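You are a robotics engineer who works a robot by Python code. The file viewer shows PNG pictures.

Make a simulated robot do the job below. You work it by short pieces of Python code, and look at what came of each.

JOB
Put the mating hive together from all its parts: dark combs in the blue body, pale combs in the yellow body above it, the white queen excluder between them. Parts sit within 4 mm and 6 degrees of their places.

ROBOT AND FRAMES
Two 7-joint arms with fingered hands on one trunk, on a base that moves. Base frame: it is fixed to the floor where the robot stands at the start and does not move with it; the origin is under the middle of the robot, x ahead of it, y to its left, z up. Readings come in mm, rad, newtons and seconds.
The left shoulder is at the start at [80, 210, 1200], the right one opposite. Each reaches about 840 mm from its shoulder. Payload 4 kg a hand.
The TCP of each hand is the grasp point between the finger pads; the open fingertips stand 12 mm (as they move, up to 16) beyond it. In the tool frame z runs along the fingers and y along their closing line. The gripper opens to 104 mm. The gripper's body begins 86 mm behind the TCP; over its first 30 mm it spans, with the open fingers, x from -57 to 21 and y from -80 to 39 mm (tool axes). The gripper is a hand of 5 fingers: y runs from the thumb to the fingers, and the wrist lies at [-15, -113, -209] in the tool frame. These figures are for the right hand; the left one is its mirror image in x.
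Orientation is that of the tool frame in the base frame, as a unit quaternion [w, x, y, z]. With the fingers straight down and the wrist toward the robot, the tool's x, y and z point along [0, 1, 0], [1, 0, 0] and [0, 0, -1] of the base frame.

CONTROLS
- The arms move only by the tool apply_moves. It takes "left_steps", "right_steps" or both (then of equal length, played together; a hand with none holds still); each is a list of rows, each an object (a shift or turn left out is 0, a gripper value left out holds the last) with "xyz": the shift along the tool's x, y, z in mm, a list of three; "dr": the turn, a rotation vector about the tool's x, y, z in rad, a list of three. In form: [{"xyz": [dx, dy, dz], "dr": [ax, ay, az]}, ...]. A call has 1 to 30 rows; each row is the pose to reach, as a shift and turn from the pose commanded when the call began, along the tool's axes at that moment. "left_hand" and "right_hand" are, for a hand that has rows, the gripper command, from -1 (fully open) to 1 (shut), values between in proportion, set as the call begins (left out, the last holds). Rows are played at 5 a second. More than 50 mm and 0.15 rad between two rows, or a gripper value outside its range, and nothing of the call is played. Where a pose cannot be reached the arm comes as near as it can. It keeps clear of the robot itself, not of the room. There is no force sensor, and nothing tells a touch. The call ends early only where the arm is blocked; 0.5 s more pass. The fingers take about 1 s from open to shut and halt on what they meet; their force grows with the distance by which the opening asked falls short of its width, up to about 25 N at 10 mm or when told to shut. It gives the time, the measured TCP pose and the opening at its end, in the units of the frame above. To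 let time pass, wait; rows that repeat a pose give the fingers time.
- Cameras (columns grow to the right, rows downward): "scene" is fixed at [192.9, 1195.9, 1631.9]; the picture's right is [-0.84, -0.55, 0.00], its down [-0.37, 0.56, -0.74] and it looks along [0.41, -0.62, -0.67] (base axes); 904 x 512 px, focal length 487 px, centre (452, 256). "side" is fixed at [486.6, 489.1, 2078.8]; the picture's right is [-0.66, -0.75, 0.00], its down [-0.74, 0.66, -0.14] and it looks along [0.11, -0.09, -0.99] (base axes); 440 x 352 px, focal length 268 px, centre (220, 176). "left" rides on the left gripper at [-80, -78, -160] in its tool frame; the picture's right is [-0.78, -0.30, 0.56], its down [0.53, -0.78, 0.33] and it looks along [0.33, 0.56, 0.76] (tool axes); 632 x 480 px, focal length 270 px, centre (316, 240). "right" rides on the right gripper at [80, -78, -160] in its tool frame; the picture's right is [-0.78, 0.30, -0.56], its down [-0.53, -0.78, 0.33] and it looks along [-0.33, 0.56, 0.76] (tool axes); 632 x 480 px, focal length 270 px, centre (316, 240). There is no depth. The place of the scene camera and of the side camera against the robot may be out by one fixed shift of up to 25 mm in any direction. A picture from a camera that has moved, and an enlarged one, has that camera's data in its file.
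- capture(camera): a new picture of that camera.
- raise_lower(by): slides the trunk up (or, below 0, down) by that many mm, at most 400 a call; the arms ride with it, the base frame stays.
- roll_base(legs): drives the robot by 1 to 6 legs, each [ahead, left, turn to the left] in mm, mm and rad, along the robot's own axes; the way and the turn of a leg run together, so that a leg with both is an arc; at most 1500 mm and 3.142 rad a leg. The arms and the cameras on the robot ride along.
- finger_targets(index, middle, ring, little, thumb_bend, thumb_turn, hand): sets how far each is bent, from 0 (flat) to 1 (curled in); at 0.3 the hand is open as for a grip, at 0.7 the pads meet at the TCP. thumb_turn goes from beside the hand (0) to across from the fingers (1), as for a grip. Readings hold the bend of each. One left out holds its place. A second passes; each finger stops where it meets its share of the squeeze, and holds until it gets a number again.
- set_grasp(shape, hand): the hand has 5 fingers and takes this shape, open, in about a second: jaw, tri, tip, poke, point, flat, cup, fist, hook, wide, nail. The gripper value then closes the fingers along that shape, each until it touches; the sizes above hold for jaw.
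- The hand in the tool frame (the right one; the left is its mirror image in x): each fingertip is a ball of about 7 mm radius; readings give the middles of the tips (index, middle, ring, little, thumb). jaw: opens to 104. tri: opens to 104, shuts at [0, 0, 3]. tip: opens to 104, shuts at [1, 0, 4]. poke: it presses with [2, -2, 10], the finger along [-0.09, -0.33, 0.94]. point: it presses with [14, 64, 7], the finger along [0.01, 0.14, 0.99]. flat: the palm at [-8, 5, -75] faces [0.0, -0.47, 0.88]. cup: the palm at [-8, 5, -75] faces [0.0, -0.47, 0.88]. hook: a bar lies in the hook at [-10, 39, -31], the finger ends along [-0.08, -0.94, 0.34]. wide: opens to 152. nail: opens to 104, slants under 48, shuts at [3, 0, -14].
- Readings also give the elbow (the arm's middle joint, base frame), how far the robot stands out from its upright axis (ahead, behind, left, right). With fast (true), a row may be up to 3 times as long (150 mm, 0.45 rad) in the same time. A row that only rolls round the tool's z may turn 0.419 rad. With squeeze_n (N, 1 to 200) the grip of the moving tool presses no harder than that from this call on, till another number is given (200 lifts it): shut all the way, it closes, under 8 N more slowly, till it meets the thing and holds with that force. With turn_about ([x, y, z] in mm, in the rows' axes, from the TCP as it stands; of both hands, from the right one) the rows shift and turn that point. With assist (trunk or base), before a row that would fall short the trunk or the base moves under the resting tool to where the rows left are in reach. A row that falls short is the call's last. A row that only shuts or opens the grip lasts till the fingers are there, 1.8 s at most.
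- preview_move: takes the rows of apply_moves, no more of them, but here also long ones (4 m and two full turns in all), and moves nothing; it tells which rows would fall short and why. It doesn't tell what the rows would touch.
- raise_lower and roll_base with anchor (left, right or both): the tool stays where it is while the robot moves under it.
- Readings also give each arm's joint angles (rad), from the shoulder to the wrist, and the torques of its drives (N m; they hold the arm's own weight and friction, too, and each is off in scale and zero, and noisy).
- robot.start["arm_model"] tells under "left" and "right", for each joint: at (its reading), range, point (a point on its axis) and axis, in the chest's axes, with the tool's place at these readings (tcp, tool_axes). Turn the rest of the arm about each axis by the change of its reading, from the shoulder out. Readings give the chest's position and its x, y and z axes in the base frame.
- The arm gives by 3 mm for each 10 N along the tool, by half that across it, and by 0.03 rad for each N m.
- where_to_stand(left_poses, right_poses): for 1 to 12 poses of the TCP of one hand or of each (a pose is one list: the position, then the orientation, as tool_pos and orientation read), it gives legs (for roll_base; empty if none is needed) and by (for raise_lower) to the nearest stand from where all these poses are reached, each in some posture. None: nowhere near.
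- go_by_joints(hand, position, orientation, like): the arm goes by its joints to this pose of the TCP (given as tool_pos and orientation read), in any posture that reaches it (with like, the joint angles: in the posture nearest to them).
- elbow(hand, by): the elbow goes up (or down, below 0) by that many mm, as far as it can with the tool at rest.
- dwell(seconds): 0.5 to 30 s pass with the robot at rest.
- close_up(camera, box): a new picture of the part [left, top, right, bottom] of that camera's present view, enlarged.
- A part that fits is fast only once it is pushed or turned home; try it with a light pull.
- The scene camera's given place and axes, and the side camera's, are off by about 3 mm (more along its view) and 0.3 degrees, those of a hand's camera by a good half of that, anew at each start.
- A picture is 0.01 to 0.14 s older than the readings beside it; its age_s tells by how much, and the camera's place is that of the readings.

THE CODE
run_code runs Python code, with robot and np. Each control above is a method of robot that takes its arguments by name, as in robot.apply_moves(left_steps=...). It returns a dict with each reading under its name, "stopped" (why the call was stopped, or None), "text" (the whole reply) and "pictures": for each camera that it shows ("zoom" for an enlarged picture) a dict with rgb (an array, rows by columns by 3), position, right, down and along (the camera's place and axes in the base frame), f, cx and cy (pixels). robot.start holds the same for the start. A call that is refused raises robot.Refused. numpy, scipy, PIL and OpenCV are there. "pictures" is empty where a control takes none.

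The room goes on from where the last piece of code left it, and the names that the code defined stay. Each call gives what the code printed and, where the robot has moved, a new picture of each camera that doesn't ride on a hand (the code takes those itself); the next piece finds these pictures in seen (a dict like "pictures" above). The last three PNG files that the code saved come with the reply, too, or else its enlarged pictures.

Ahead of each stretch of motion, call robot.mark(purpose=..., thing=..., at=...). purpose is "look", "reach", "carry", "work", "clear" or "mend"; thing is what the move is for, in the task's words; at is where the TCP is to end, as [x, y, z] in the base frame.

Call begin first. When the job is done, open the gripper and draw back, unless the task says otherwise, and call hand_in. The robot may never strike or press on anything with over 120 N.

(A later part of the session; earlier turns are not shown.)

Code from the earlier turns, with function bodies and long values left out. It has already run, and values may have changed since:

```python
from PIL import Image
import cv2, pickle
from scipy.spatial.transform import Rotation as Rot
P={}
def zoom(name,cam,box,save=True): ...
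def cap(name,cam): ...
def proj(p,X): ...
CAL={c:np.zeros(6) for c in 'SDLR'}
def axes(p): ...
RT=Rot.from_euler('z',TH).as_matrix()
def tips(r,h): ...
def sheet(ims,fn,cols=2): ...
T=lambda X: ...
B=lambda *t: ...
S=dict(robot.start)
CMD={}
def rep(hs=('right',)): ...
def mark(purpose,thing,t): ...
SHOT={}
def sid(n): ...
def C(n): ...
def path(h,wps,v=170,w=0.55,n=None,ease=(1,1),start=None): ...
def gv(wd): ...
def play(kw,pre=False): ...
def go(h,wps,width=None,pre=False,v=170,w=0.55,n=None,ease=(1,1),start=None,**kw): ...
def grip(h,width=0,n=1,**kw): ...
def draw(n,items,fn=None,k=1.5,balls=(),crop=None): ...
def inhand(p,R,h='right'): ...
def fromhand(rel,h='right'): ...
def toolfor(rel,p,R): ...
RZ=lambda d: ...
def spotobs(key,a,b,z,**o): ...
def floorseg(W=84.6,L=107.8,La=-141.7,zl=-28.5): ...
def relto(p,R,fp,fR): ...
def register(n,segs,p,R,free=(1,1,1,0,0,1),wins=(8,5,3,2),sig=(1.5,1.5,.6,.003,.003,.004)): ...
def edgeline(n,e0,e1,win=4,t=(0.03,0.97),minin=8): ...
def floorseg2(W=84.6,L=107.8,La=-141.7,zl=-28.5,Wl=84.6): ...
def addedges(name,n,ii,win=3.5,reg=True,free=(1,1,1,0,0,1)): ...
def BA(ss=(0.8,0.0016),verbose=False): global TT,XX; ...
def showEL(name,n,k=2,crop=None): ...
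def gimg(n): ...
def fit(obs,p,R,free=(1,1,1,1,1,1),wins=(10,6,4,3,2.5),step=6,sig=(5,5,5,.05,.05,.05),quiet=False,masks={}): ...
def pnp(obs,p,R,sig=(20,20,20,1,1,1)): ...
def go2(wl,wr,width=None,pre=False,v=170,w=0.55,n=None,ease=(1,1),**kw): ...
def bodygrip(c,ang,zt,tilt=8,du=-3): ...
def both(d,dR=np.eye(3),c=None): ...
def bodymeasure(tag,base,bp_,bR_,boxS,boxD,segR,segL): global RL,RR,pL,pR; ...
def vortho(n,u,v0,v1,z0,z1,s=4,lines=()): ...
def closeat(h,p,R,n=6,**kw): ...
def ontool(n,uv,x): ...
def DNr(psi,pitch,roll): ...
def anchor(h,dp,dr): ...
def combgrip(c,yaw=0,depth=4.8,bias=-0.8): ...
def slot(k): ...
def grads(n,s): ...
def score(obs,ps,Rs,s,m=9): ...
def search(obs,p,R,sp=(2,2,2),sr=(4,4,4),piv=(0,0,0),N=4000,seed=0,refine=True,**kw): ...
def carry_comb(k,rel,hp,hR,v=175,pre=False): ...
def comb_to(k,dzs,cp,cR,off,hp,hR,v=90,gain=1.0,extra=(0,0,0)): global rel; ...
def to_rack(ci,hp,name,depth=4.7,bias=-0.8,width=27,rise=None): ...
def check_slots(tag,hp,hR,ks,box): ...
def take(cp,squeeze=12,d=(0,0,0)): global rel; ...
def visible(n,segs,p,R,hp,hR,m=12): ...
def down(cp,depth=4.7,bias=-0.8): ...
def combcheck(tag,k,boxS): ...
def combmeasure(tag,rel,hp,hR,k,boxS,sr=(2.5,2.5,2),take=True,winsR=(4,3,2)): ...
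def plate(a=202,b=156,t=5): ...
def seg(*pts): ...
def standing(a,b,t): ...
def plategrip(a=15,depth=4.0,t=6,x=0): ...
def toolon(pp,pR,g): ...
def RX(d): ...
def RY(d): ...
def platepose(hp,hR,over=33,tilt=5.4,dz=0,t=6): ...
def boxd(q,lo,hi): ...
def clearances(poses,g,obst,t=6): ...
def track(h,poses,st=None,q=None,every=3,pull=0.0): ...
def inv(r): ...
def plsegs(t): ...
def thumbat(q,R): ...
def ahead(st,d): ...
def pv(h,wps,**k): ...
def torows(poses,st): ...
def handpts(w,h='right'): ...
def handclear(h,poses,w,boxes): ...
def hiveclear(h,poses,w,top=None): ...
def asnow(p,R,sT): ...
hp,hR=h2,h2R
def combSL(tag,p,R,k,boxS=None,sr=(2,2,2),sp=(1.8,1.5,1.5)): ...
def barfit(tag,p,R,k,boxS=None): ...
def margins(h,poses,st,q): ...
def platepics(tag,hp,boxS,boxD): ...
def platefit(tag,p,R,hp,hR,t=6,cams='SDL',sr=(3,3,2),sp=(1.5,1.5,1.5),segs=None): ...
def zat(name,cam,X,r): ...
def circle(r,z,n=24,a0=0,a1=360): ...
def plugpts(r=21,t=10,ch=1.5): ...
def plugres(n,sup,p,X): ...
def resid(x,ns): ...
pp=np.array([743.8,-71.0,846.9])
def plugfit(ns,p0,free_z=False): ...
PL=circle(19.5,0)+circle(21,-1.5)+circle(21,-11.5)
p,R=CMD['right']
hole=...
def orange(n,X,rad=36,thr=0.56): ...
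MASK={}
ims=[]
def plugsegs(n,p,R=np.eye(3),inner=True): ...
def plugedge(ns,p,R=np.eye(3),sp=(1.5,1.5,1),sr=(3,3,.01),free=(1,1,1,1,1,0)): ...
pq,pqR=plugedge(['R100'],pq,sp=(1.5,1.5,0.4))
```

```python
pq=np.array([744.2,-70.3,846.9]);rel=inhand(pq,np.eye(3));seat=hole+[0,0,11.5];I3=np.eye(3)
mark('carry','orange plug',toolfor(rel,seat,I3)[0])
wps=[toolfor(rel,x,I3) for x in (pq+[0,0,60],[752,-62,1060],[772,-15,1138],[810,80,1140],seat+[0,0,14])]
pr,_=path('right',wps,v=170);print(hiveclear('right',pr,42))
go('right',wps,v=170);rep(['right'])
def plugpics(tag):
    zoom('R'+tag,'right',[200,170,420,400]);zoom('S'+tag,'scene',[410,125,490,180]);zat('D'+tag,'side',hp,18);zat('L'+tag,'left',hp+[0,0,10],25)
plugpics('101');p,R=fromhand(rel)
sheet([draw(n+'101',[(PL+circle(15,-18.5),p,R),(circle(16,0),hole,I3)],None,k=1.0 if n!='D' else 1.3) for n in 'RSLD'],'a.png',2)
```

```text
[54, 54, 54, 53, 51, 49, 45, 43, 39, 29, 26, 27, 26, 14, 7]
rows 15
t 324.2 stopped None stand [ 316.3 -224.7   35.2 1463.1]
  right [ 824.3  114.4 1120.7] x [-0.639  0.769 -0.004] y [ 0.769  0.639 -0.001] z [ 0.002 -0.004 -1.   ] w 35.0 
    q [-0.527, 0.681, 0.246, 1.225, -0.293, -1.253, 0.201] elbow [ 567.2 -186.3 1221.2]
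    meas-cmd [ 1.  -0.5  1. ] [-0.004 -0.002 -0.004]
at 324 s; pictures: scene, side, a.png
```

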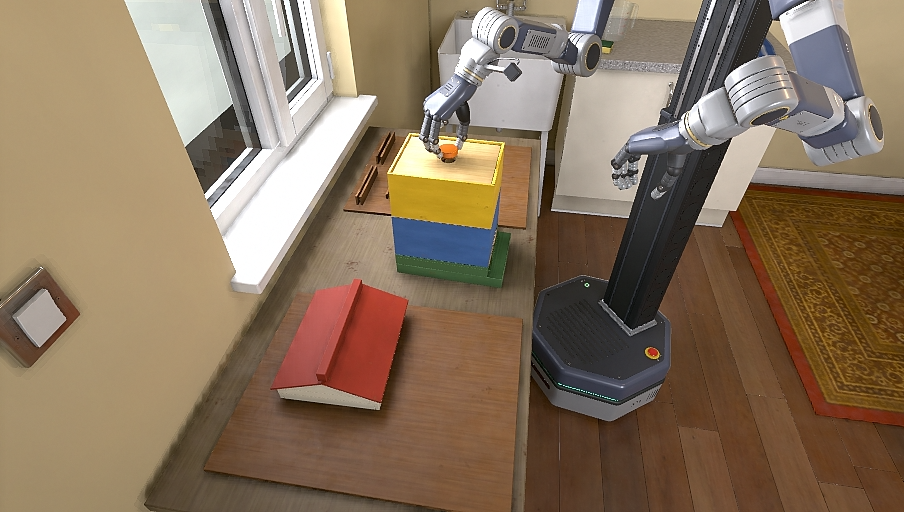

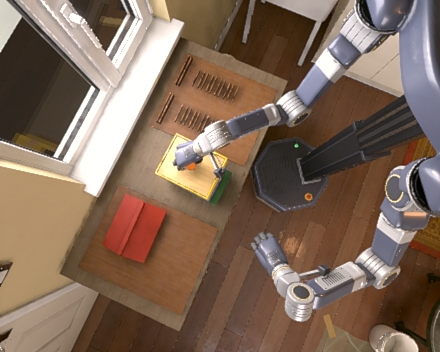

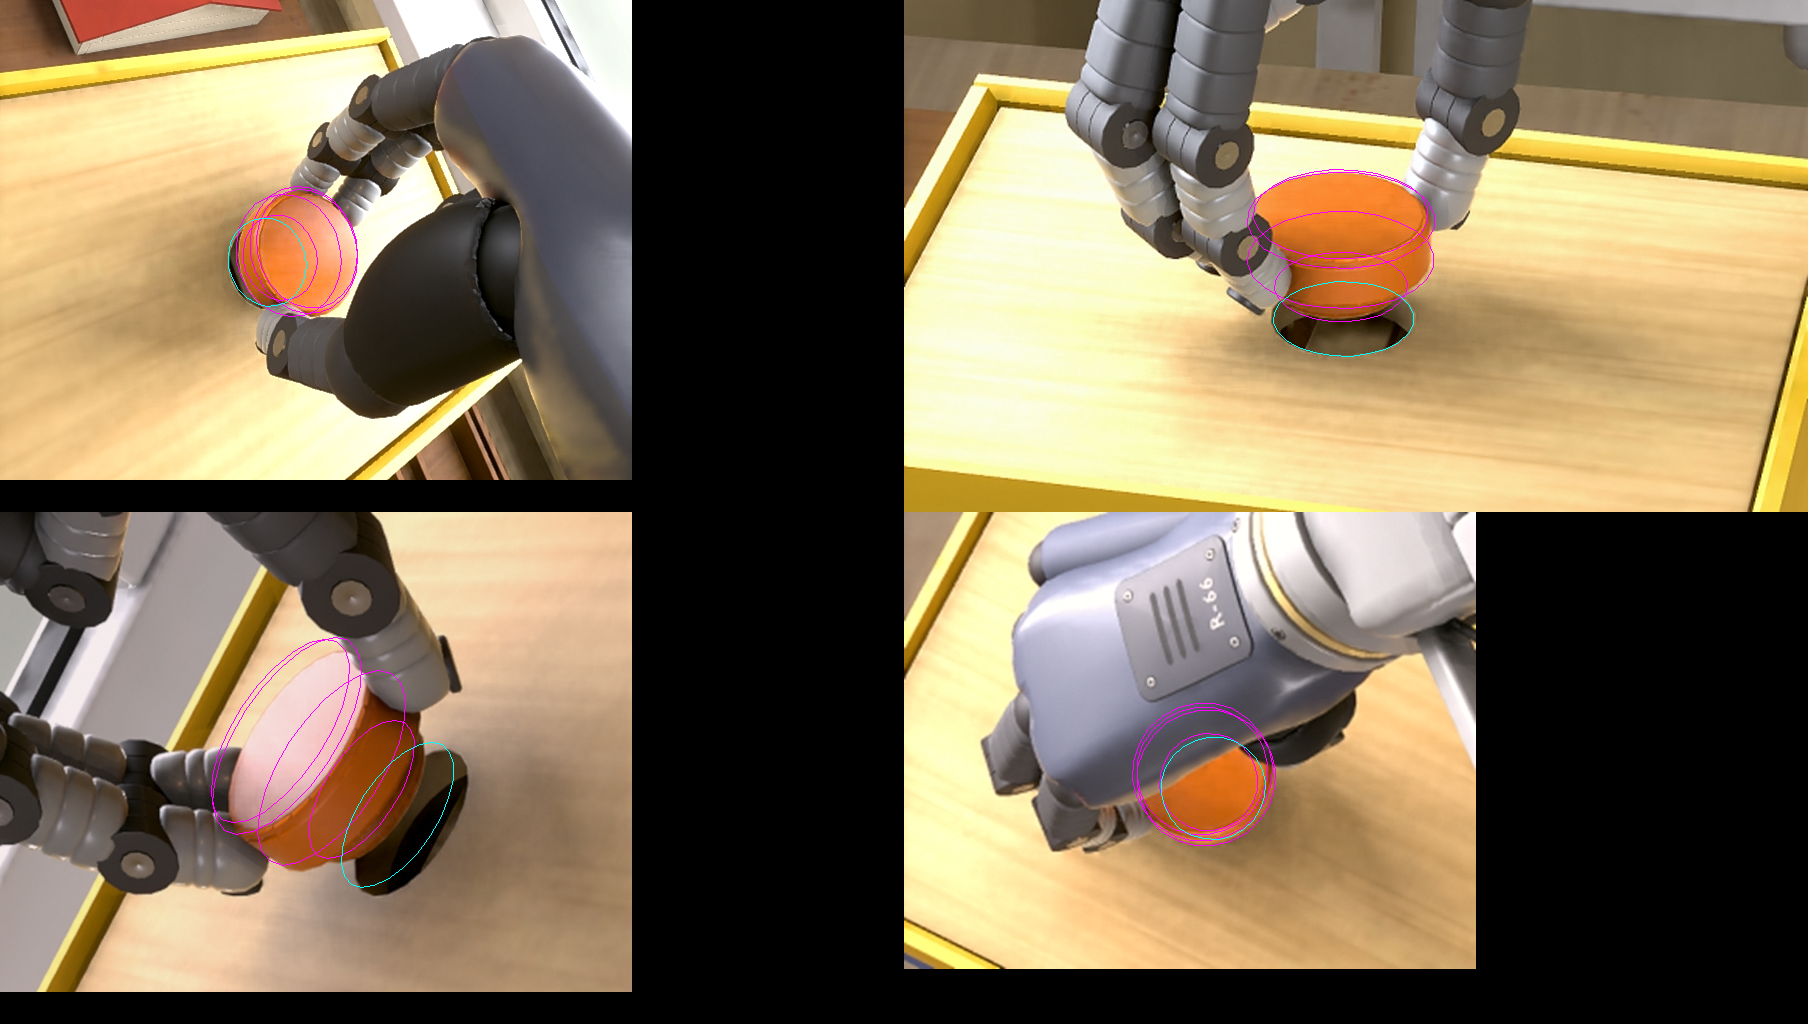

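```python
def shiftcam(n,segs,p,wins=(22,14,8,4,2.5)):
    SHOT.pop(sid(n),None);return register(n,segs,p,I3,free=(1,1,1,0,0,0),wins=wins,sig=(6,6,6,1,1,1))
d=T(C('L101')['position'])-hole;aL=np.degrees(np.arctan2(d[1],d[0]))
SHOT.pop(sid('L101'),None)
h2,_=search({'L101':circle(16.1,0,10,aL-95,aL+95)},hole+[0,0,-2.5],I3,sp=(2,2,2),sr=(.01,.01,.01),refine=False);print(h2-hole)
c=C('L101');U,_,Vt=np.linalg.svd(axes(P['L101']));A=U@Vt;pos=c['position']+RT@(hole-h2)
SHOT[sid('L101')]=np.r_[A.T@(pos-P['L101']['position']),Rot.from_matrix(A.T@axes(c)).as_rotvec()]-CAL['L']
def psegs(n,p,lo=(-75,75),hi=(105,255),inn=(-75,75),stem=(-40,40)):
    d=T(C(n)['position'])-p;a=np.degrees(np.arctan2(d[1],d[0]));s=[]
    for (r,z),rg in (((21.1,-11.5),lo),((21.1,-1.3),hi),((19.6,0),inn),((14.2,-18.5),stem)):
        if rg: s+=circle(r,z,max(2,int((rg[1]-rg[0])/15)),a+rg[0],a+rg[1])
    return s
obs={'S101':psegs('S101',p,lo=(-30,85),hi=(135,240),inn=(-40,85),stem=None),'L101':psegs('L101',p,lo=(-60,60),hi=(120,230),inn=(-70,50),stem=None),'D101':circle(21.1,-6,8,80,200)}
pq,pqR=search(obs,p,I3,sp=(1.2,1.2,1.2),sr=(3,3,.01),N=3000,piv=(0,0,-5),free=(1,1,1,1,1,0))
print('top-seat',np.round(pq-seat,1),'stem end - hole',np.round(pq+pqR@[0,0,-18.5]-hole,1))
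sheet([draw(n,[(obs[n],pq,pqR),(circle(16,0),hole,I3),(circle(15,-18.5),pq,pqR)],None,k=1.0 if n[0]!='D' else 1.3) for n in obs],'a.png',2)
```

```text
[-0.086 -0.302 -3.115]
fit p [ 824.9  114.6 1120.8] yaw,pitch,roll [ 0.   -0.28  0.8 ] d [ 0.2 -0.2 -0.2] n 237 in 0.7 med 0.61
top-seat [ 1.7 -0.7 14.5] stem end - hole [ 1.8 -0.4  7.5]
at 324 s; pictures: a.png
```

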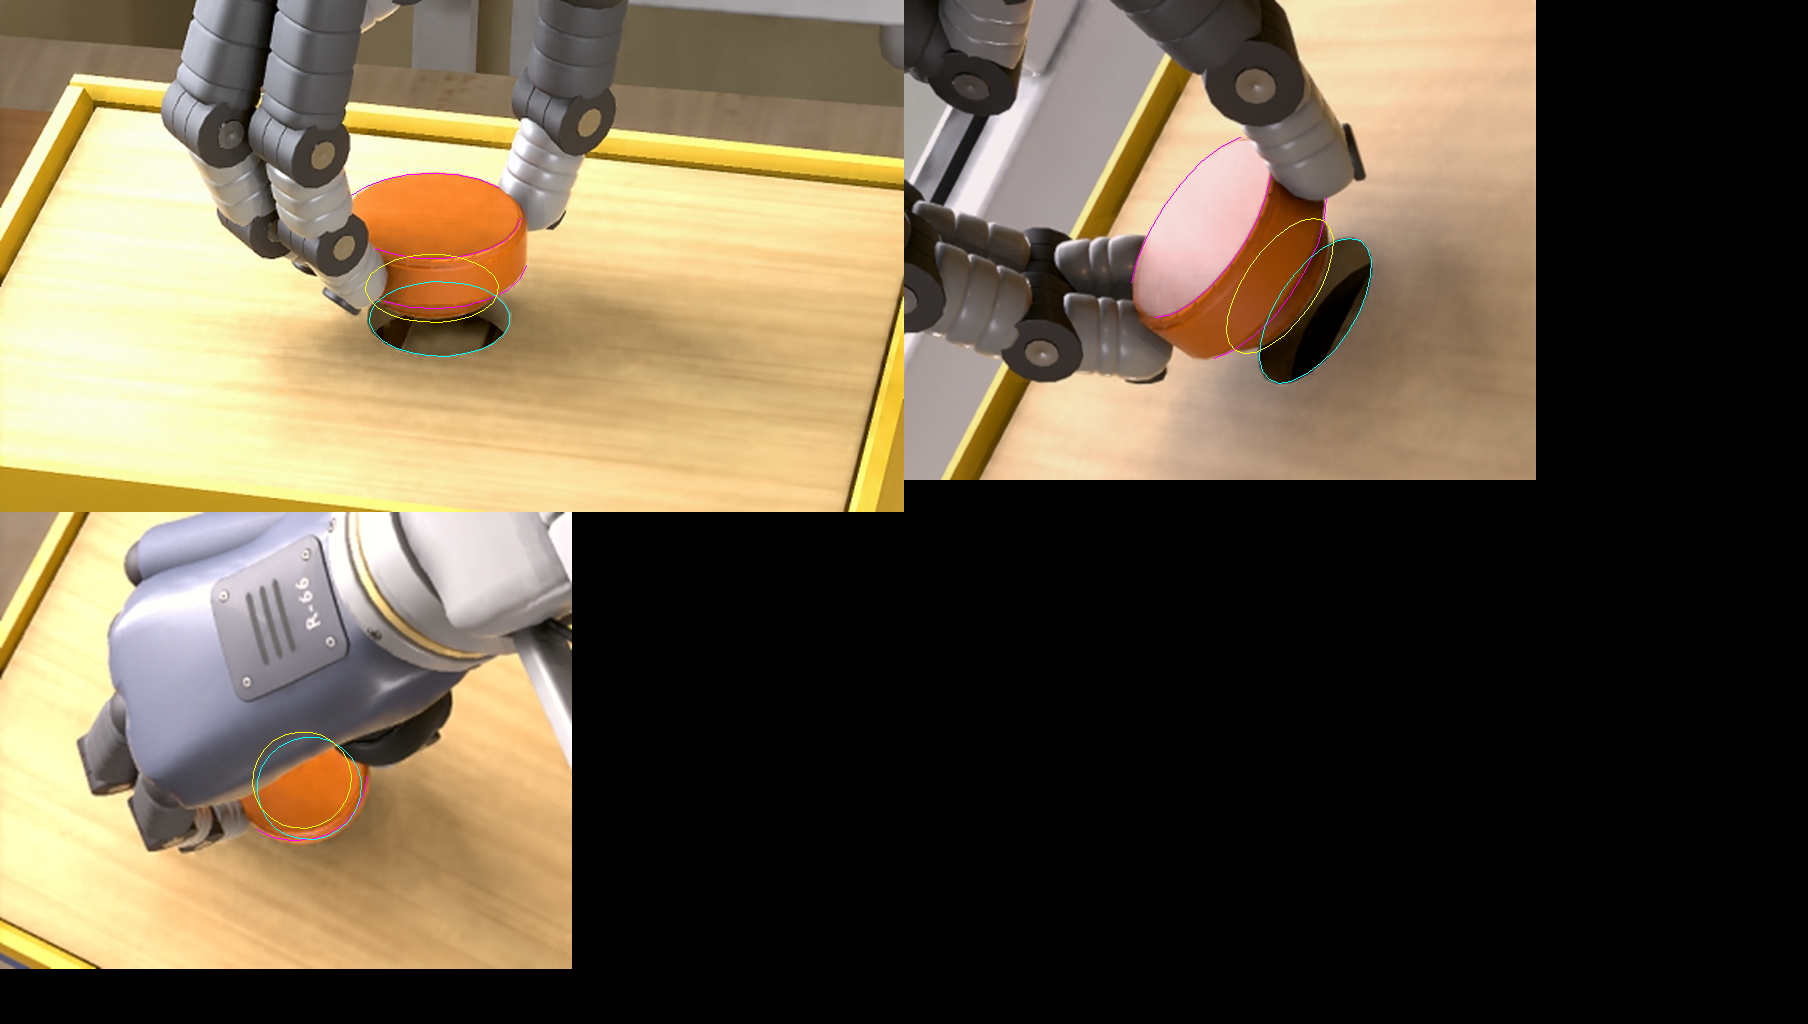

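```python
rel=inhand(pq,pqR);p,R=CMD['right']
go('right',[(p+[-1.6,0.2,-4],R),(p+[-1.6,0.2,-12.6],R)],v=25,start=CMD['right'],n=4);rep(['right'])
plugpics('102');p,R=fromhand(rel);SHOT[sid('L102')]=SHOT[sid('L101')]
obs={'S102':psegs('S102',p,lo=(-30,85),hi=(135,240),inn=(-40,85),stem=None),'L102':psegs('L102',p,lo=(-60,60),hi=(120,230),inn=(-70,50),stem=None),'D102':circle(21.1,-6,8,80,200)}
pq,pqR=search(obs,p,I3,sp=(1.2,1.2,1.5),sr=(3,3,.01),N=3000,piv=(0,0,-5),free=(1,1,1,1,1,0))
print('top-seat',np.round(pq-seat,1),'stem end - hole',np.round(pq+pqR@[0,0,-18.5]-hole,1),'tips',np.round(tips(S,'right')@RT-hole,1).tolist(),S['right_joint torques'])
sheet([draw(n,[(obs[n],pq,pqR)],None,k=1.0 if n[0]!='D' else 1.3) for n in obs],'a.png',2)
```

```text
rows 4
t 325.3 stopped None stand [ 316.3 -224.7   35.2 1463.1]
  right [ 822.6  114.9 1106.8] x [-0.639  0.769 -0.004] y [ 0.769  0.639 -0.001] z [ 0.002 -0.004 -1.   ] w 35.0 
    q [-0.531, 0.661, 0.246, 1.21, -0.293, -1.218, 0.213] elbow [ 563.7 -192.5 1214.2]
    meas-cmd [ 0.8 -0.3 -0.3] [-0.004 -0.002 -0.004]
fit p [ 822.8  115.6 1107.9] yaw,pitch,roll [-0.   -0.14  1.  ] d [-0.2 -0.1  0. ] n 243 in 0.84 med 0.46
top-seat [-0.4  0.3  1.6] stem end - hole [-0.4  0.6 -5.4] tips [[12.2, 21.7, 7.6], [23.2, 7.7, 8.2], [12.5, -21.7, 77.3], [18.3, -32.1, 82.0], [-20.6, -17.5, 9.3]] [-0.64, 12.65, -0.38, 6.0, -0.04, 0.84, 0.0]
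at 325 s; pictures: scene, side, a.png
```

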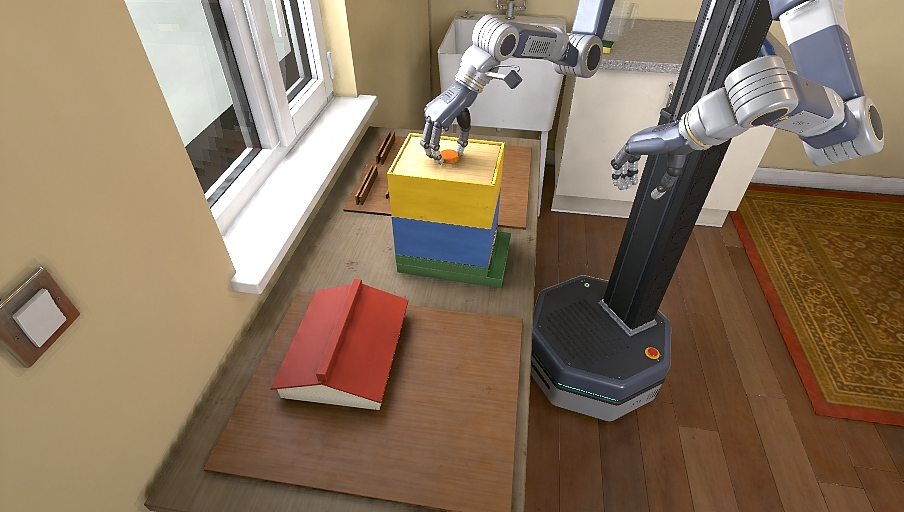

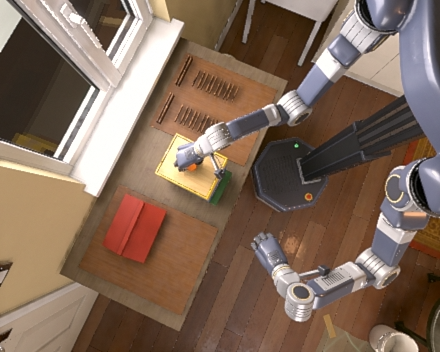

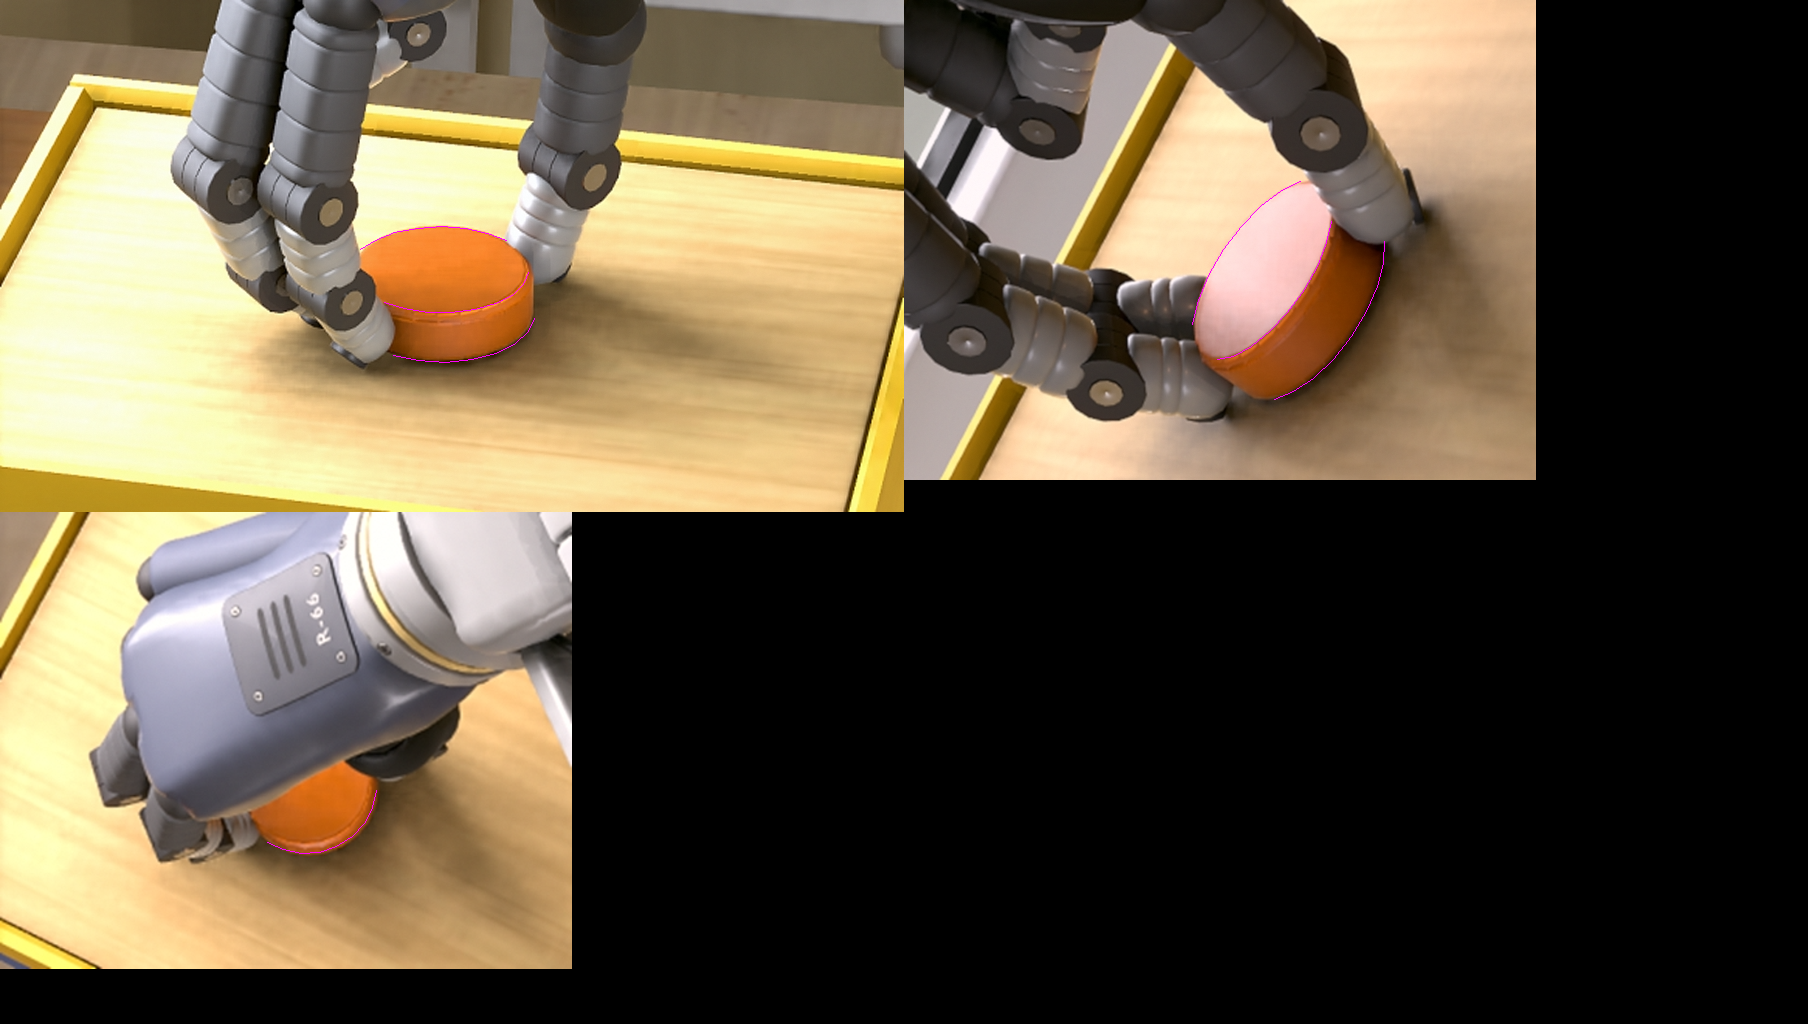

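```python
p,R=CMD['right'];mark('clear','orange plug',p+[0,0,24])
rows=torows([(p,R),(p+[0,0,1.5],R),(p+[0,0,12],R),(p+[0,0,24],R)],CMD['right'])
play({'right_steps':rows,'right_hand':gv(54)});rep(['right'])
plugpics('103');SHOT[sid('L103')]=SHOT[sid('L101')];p=seat
obs={'S103':psegs('S103',p,lo=(-75,85),hi=(135,240),inn=(-60,85),stem=None),'L103':psegs('L103',p,lo=(-70,70),hi=(120,240),inn=(-70,70),stem=None),'D103':circle(21.1,-6,8,80,200)}
pq,pqR=search(obs,p,I3,sp=(1.2,1.2,1.5),sr=(2,2,.01),N=3000,piv=(0,0,-5),free=(1,1,1,1,1,0))
print('top-seat',np.round(pq-seat,1))
sheet([draw(n,[(obs[n],pq,pqR)],None,k=1.0 if n[0]!='D' else 1.3) for n in obs]+[draw('L103',[],None,k=1.0)],'a.png',2)
```

```text
t 327.3 stopped None stand [ 316.3 -224.7   35.2 1463.1]
  right [ 824.3  115.5 1131.8] x [-0.639  0.769 -0.004] y [0.769 0.639 0.001] z [ 0.003 -0.002 -1.   ] w 53.7 
    q [-0.529, 0.696, 0.241, 1.241, -0.293, -1.283, 0.199] elbow [ 569.8 -186.4 1221.1]
    meas-cmd [2.6 0.4 0.7] [-0.002 -0.003 -0.004]
fit p [ 822.5  115.1 1106.5] yaw,pitch,roll [-0.    0.28  0.43] d [-0.  -0.2 -0. ] n 268 in 0.65 med 0.67
top-seat [-0.7 -0.2  0.3]
at 327 s; pictures: scene, side, a.png
```

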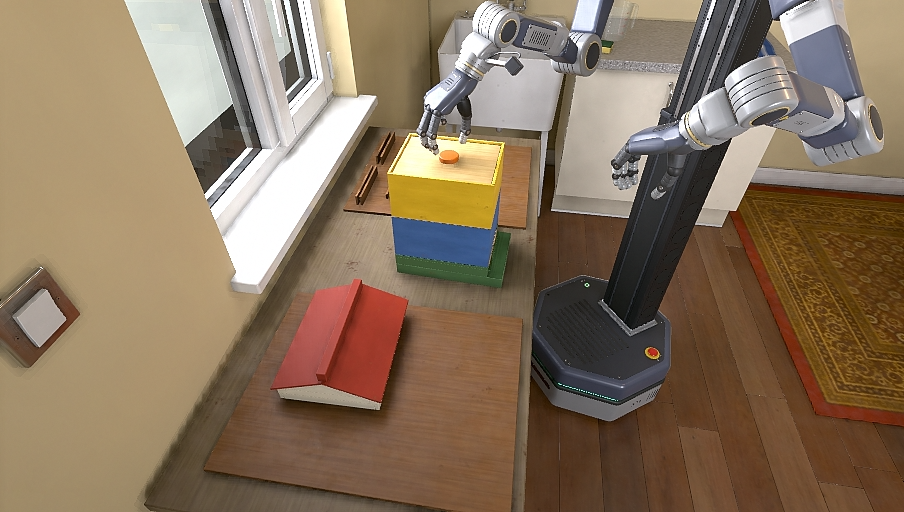

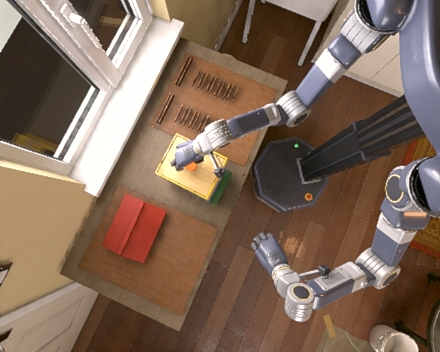

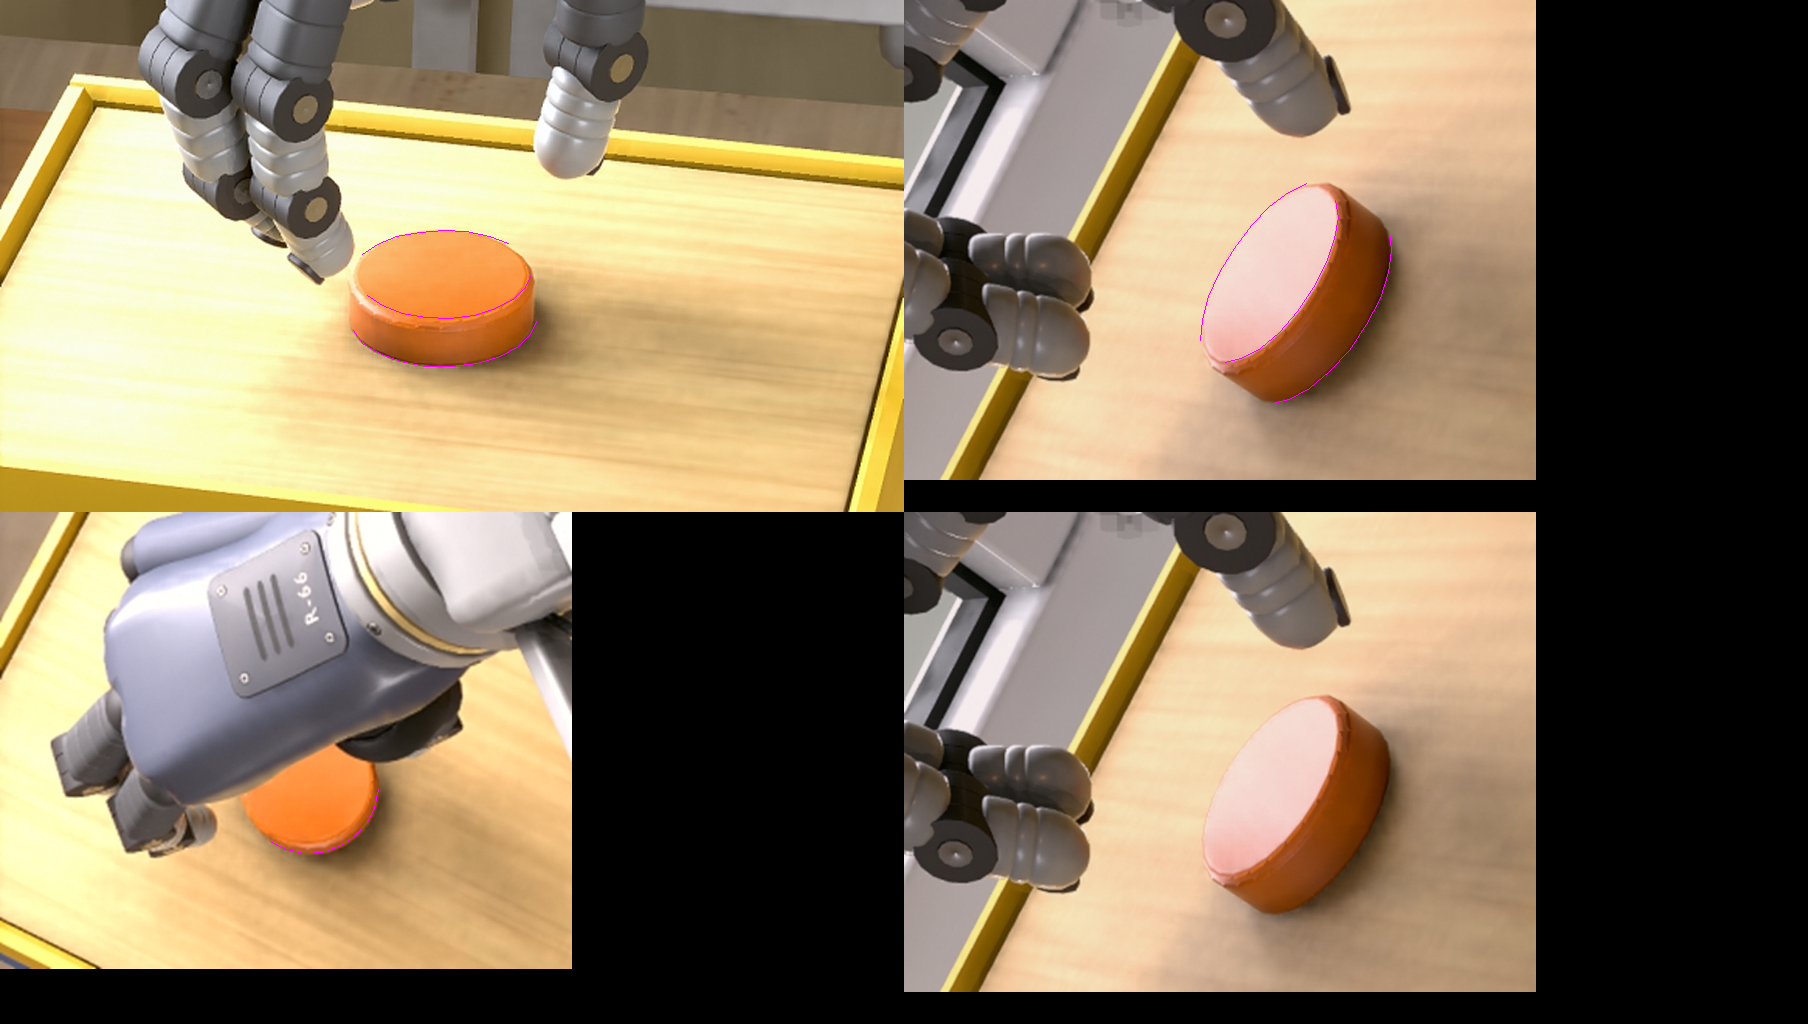

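```python
zoom('Sr','scene',[262,270,420,420]);zoom('Sr2','scene',[265,355,395,420]);zoom('Dr','side',[95,185,180,272]);zoom('Rrf','right',[150,60,330,200]);zoom('Lrf','left',[170,290,330,420])
draw('Sr2',[],'d.png',k=1.5);draw('Sr',[],'e.png',k=1.5,crop=(150,0,760,512))
sheet([draw('Dr',[],None,k=1.5),draw('Rrf',[],None,k=1.1),draw('Lrf',[],None,k=1.1),draw('R89',[],None,k=2.2,crop=(0,0,300,200))],'a.png',2)
```

```text
at 327 s; pictures: d.png, e.png, a.png
```

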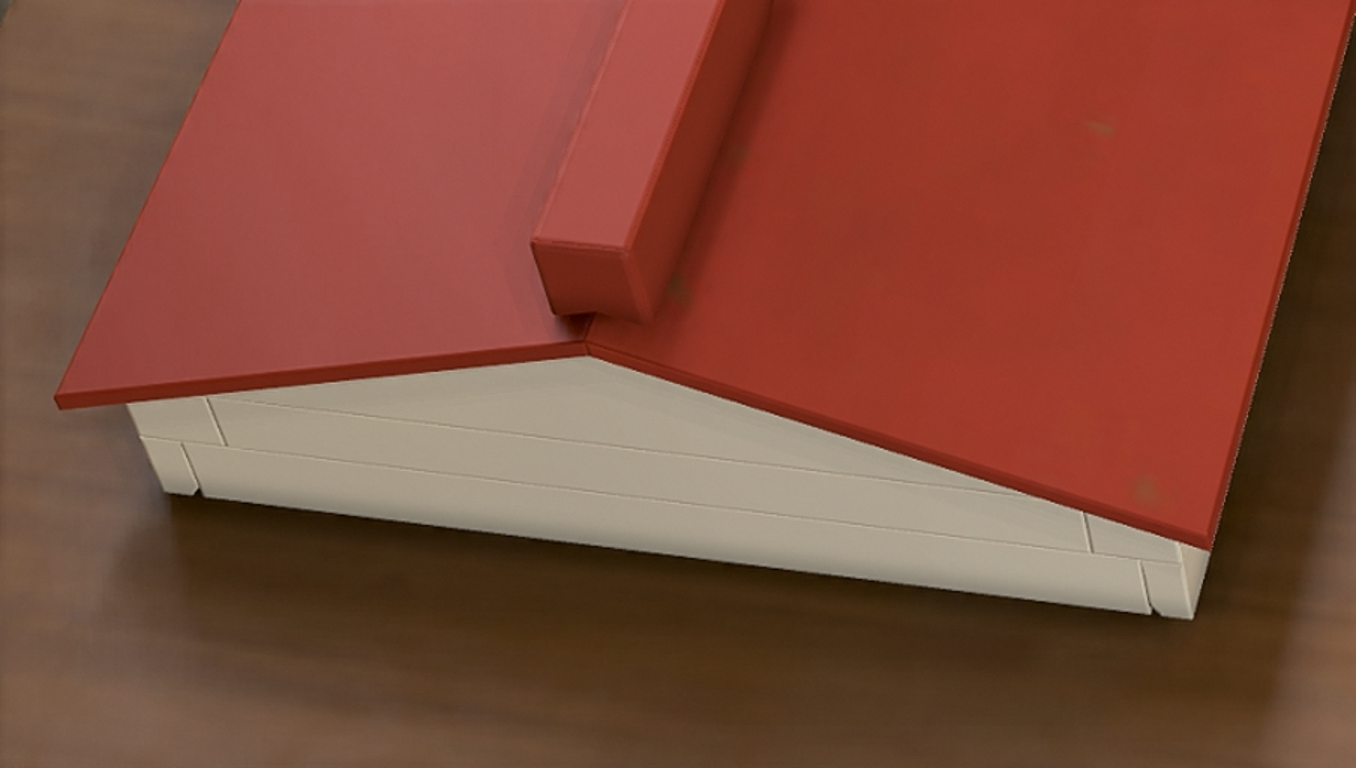

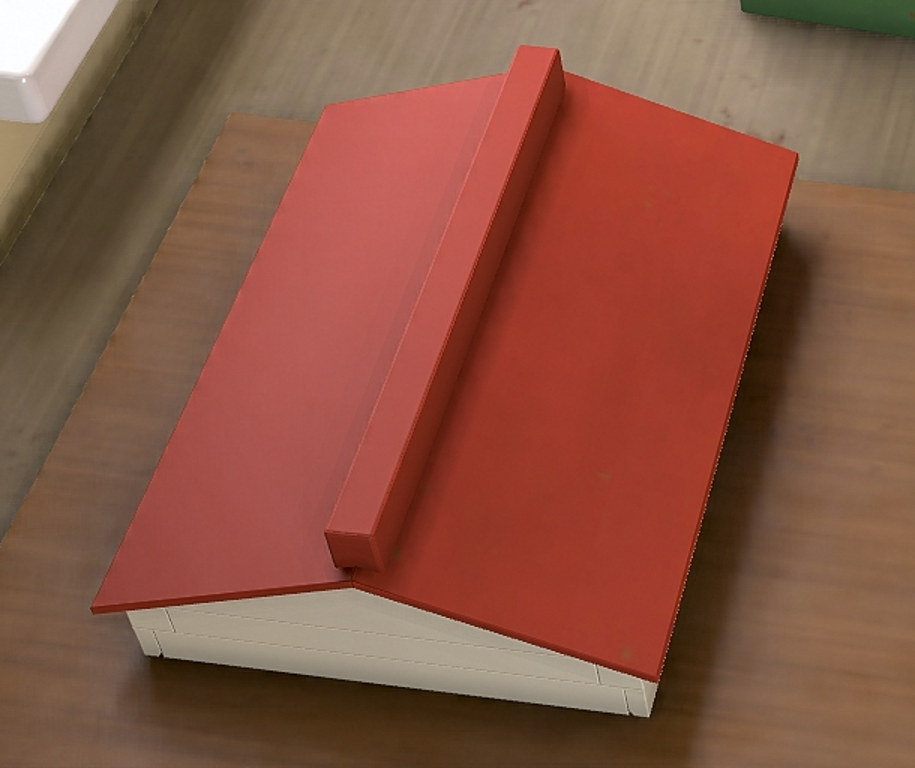

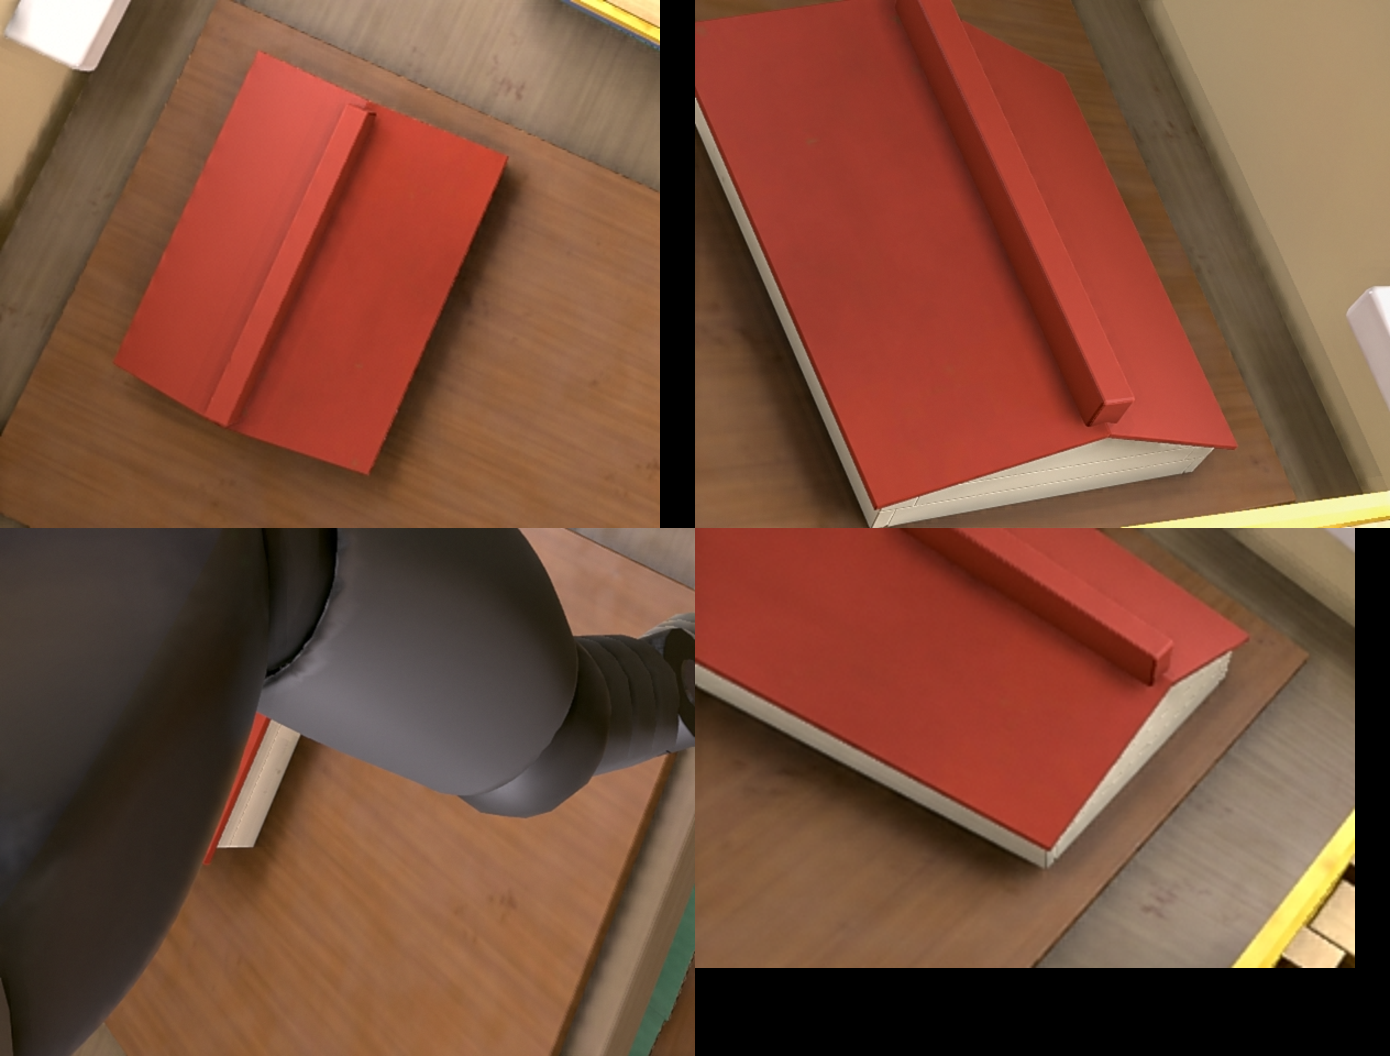

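```python
rep(['left','right'])
print([k for k in P if 'r' in k[1:3].lower()])
```

```text
t 327.3 stopped None stand [ 316.3 -224.7   35.2 1463.1]
  left [ 461.8  265.6 1166.4] x [0.664 0.748 0.002] y [ 0.748 -0.664  0.007] z [ 0.007 -0.003 -1.   ] w 31.2 
    q [1.34, 0.822, -1.096, 1.618, 1.433, -1.77, -1.22] elbow [ 163.6  187.4 1251.4]
    meas-cmd [-0.7  2.4 -0.3] [-0.002 -0.002 -0.   ]
  right [ 824.3  115.5 1131.8] x [-0.639  0.769 -0.004] y [0.769 0.639 0.001] z [ 0.003 -0.002 -1.   ] w 53.7 
    q [-0.529, 0.696, 0.241, 1.241, -0.293, -1.283, 0.199] elbow [ 569.8 -186.4 1221.1]
    meas-cmd [2.6 0.4 0.7] [-0.002 -0.003 -0.004]
['S_roof', 'D_roof', 'D_rh', 'Rr', 'Sr', 'Sr2', 'Dr', 'Rrf', 'Lrf']
at 327 s; pictures: none, as the robot has not moved
```

```python
cap('S104','scene');cap('D104','side');cap('L104','left');cap('R104','right')
Image.fromarray(P['S104']['rgb']).resize((1808,1024),Image.LANCZOS).save('a.png')
sheet([Image.fromarray(P[n]['rgb']) for n in ['Sr','Sr2']],'d.png',cols=1)
sheet([Image.fromarray(P[n]['rgb']) for n in ['Dr','Rrf']],'e.png',cols=1)
for n in ['Sr','Sr2','Dr','Rrf']: print(n,P[n]['rgb'].shape,P[n]['f'])
```

```text
Sr (512, 904, 3) 1663.7
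Sr2 (512, 904, 3) 3389.4
Dr (352, 440, 3) 1085.4
Rrf (480, 632, 3) 925.0
at 327 s; pictures: a.png, d.png, e.png
```

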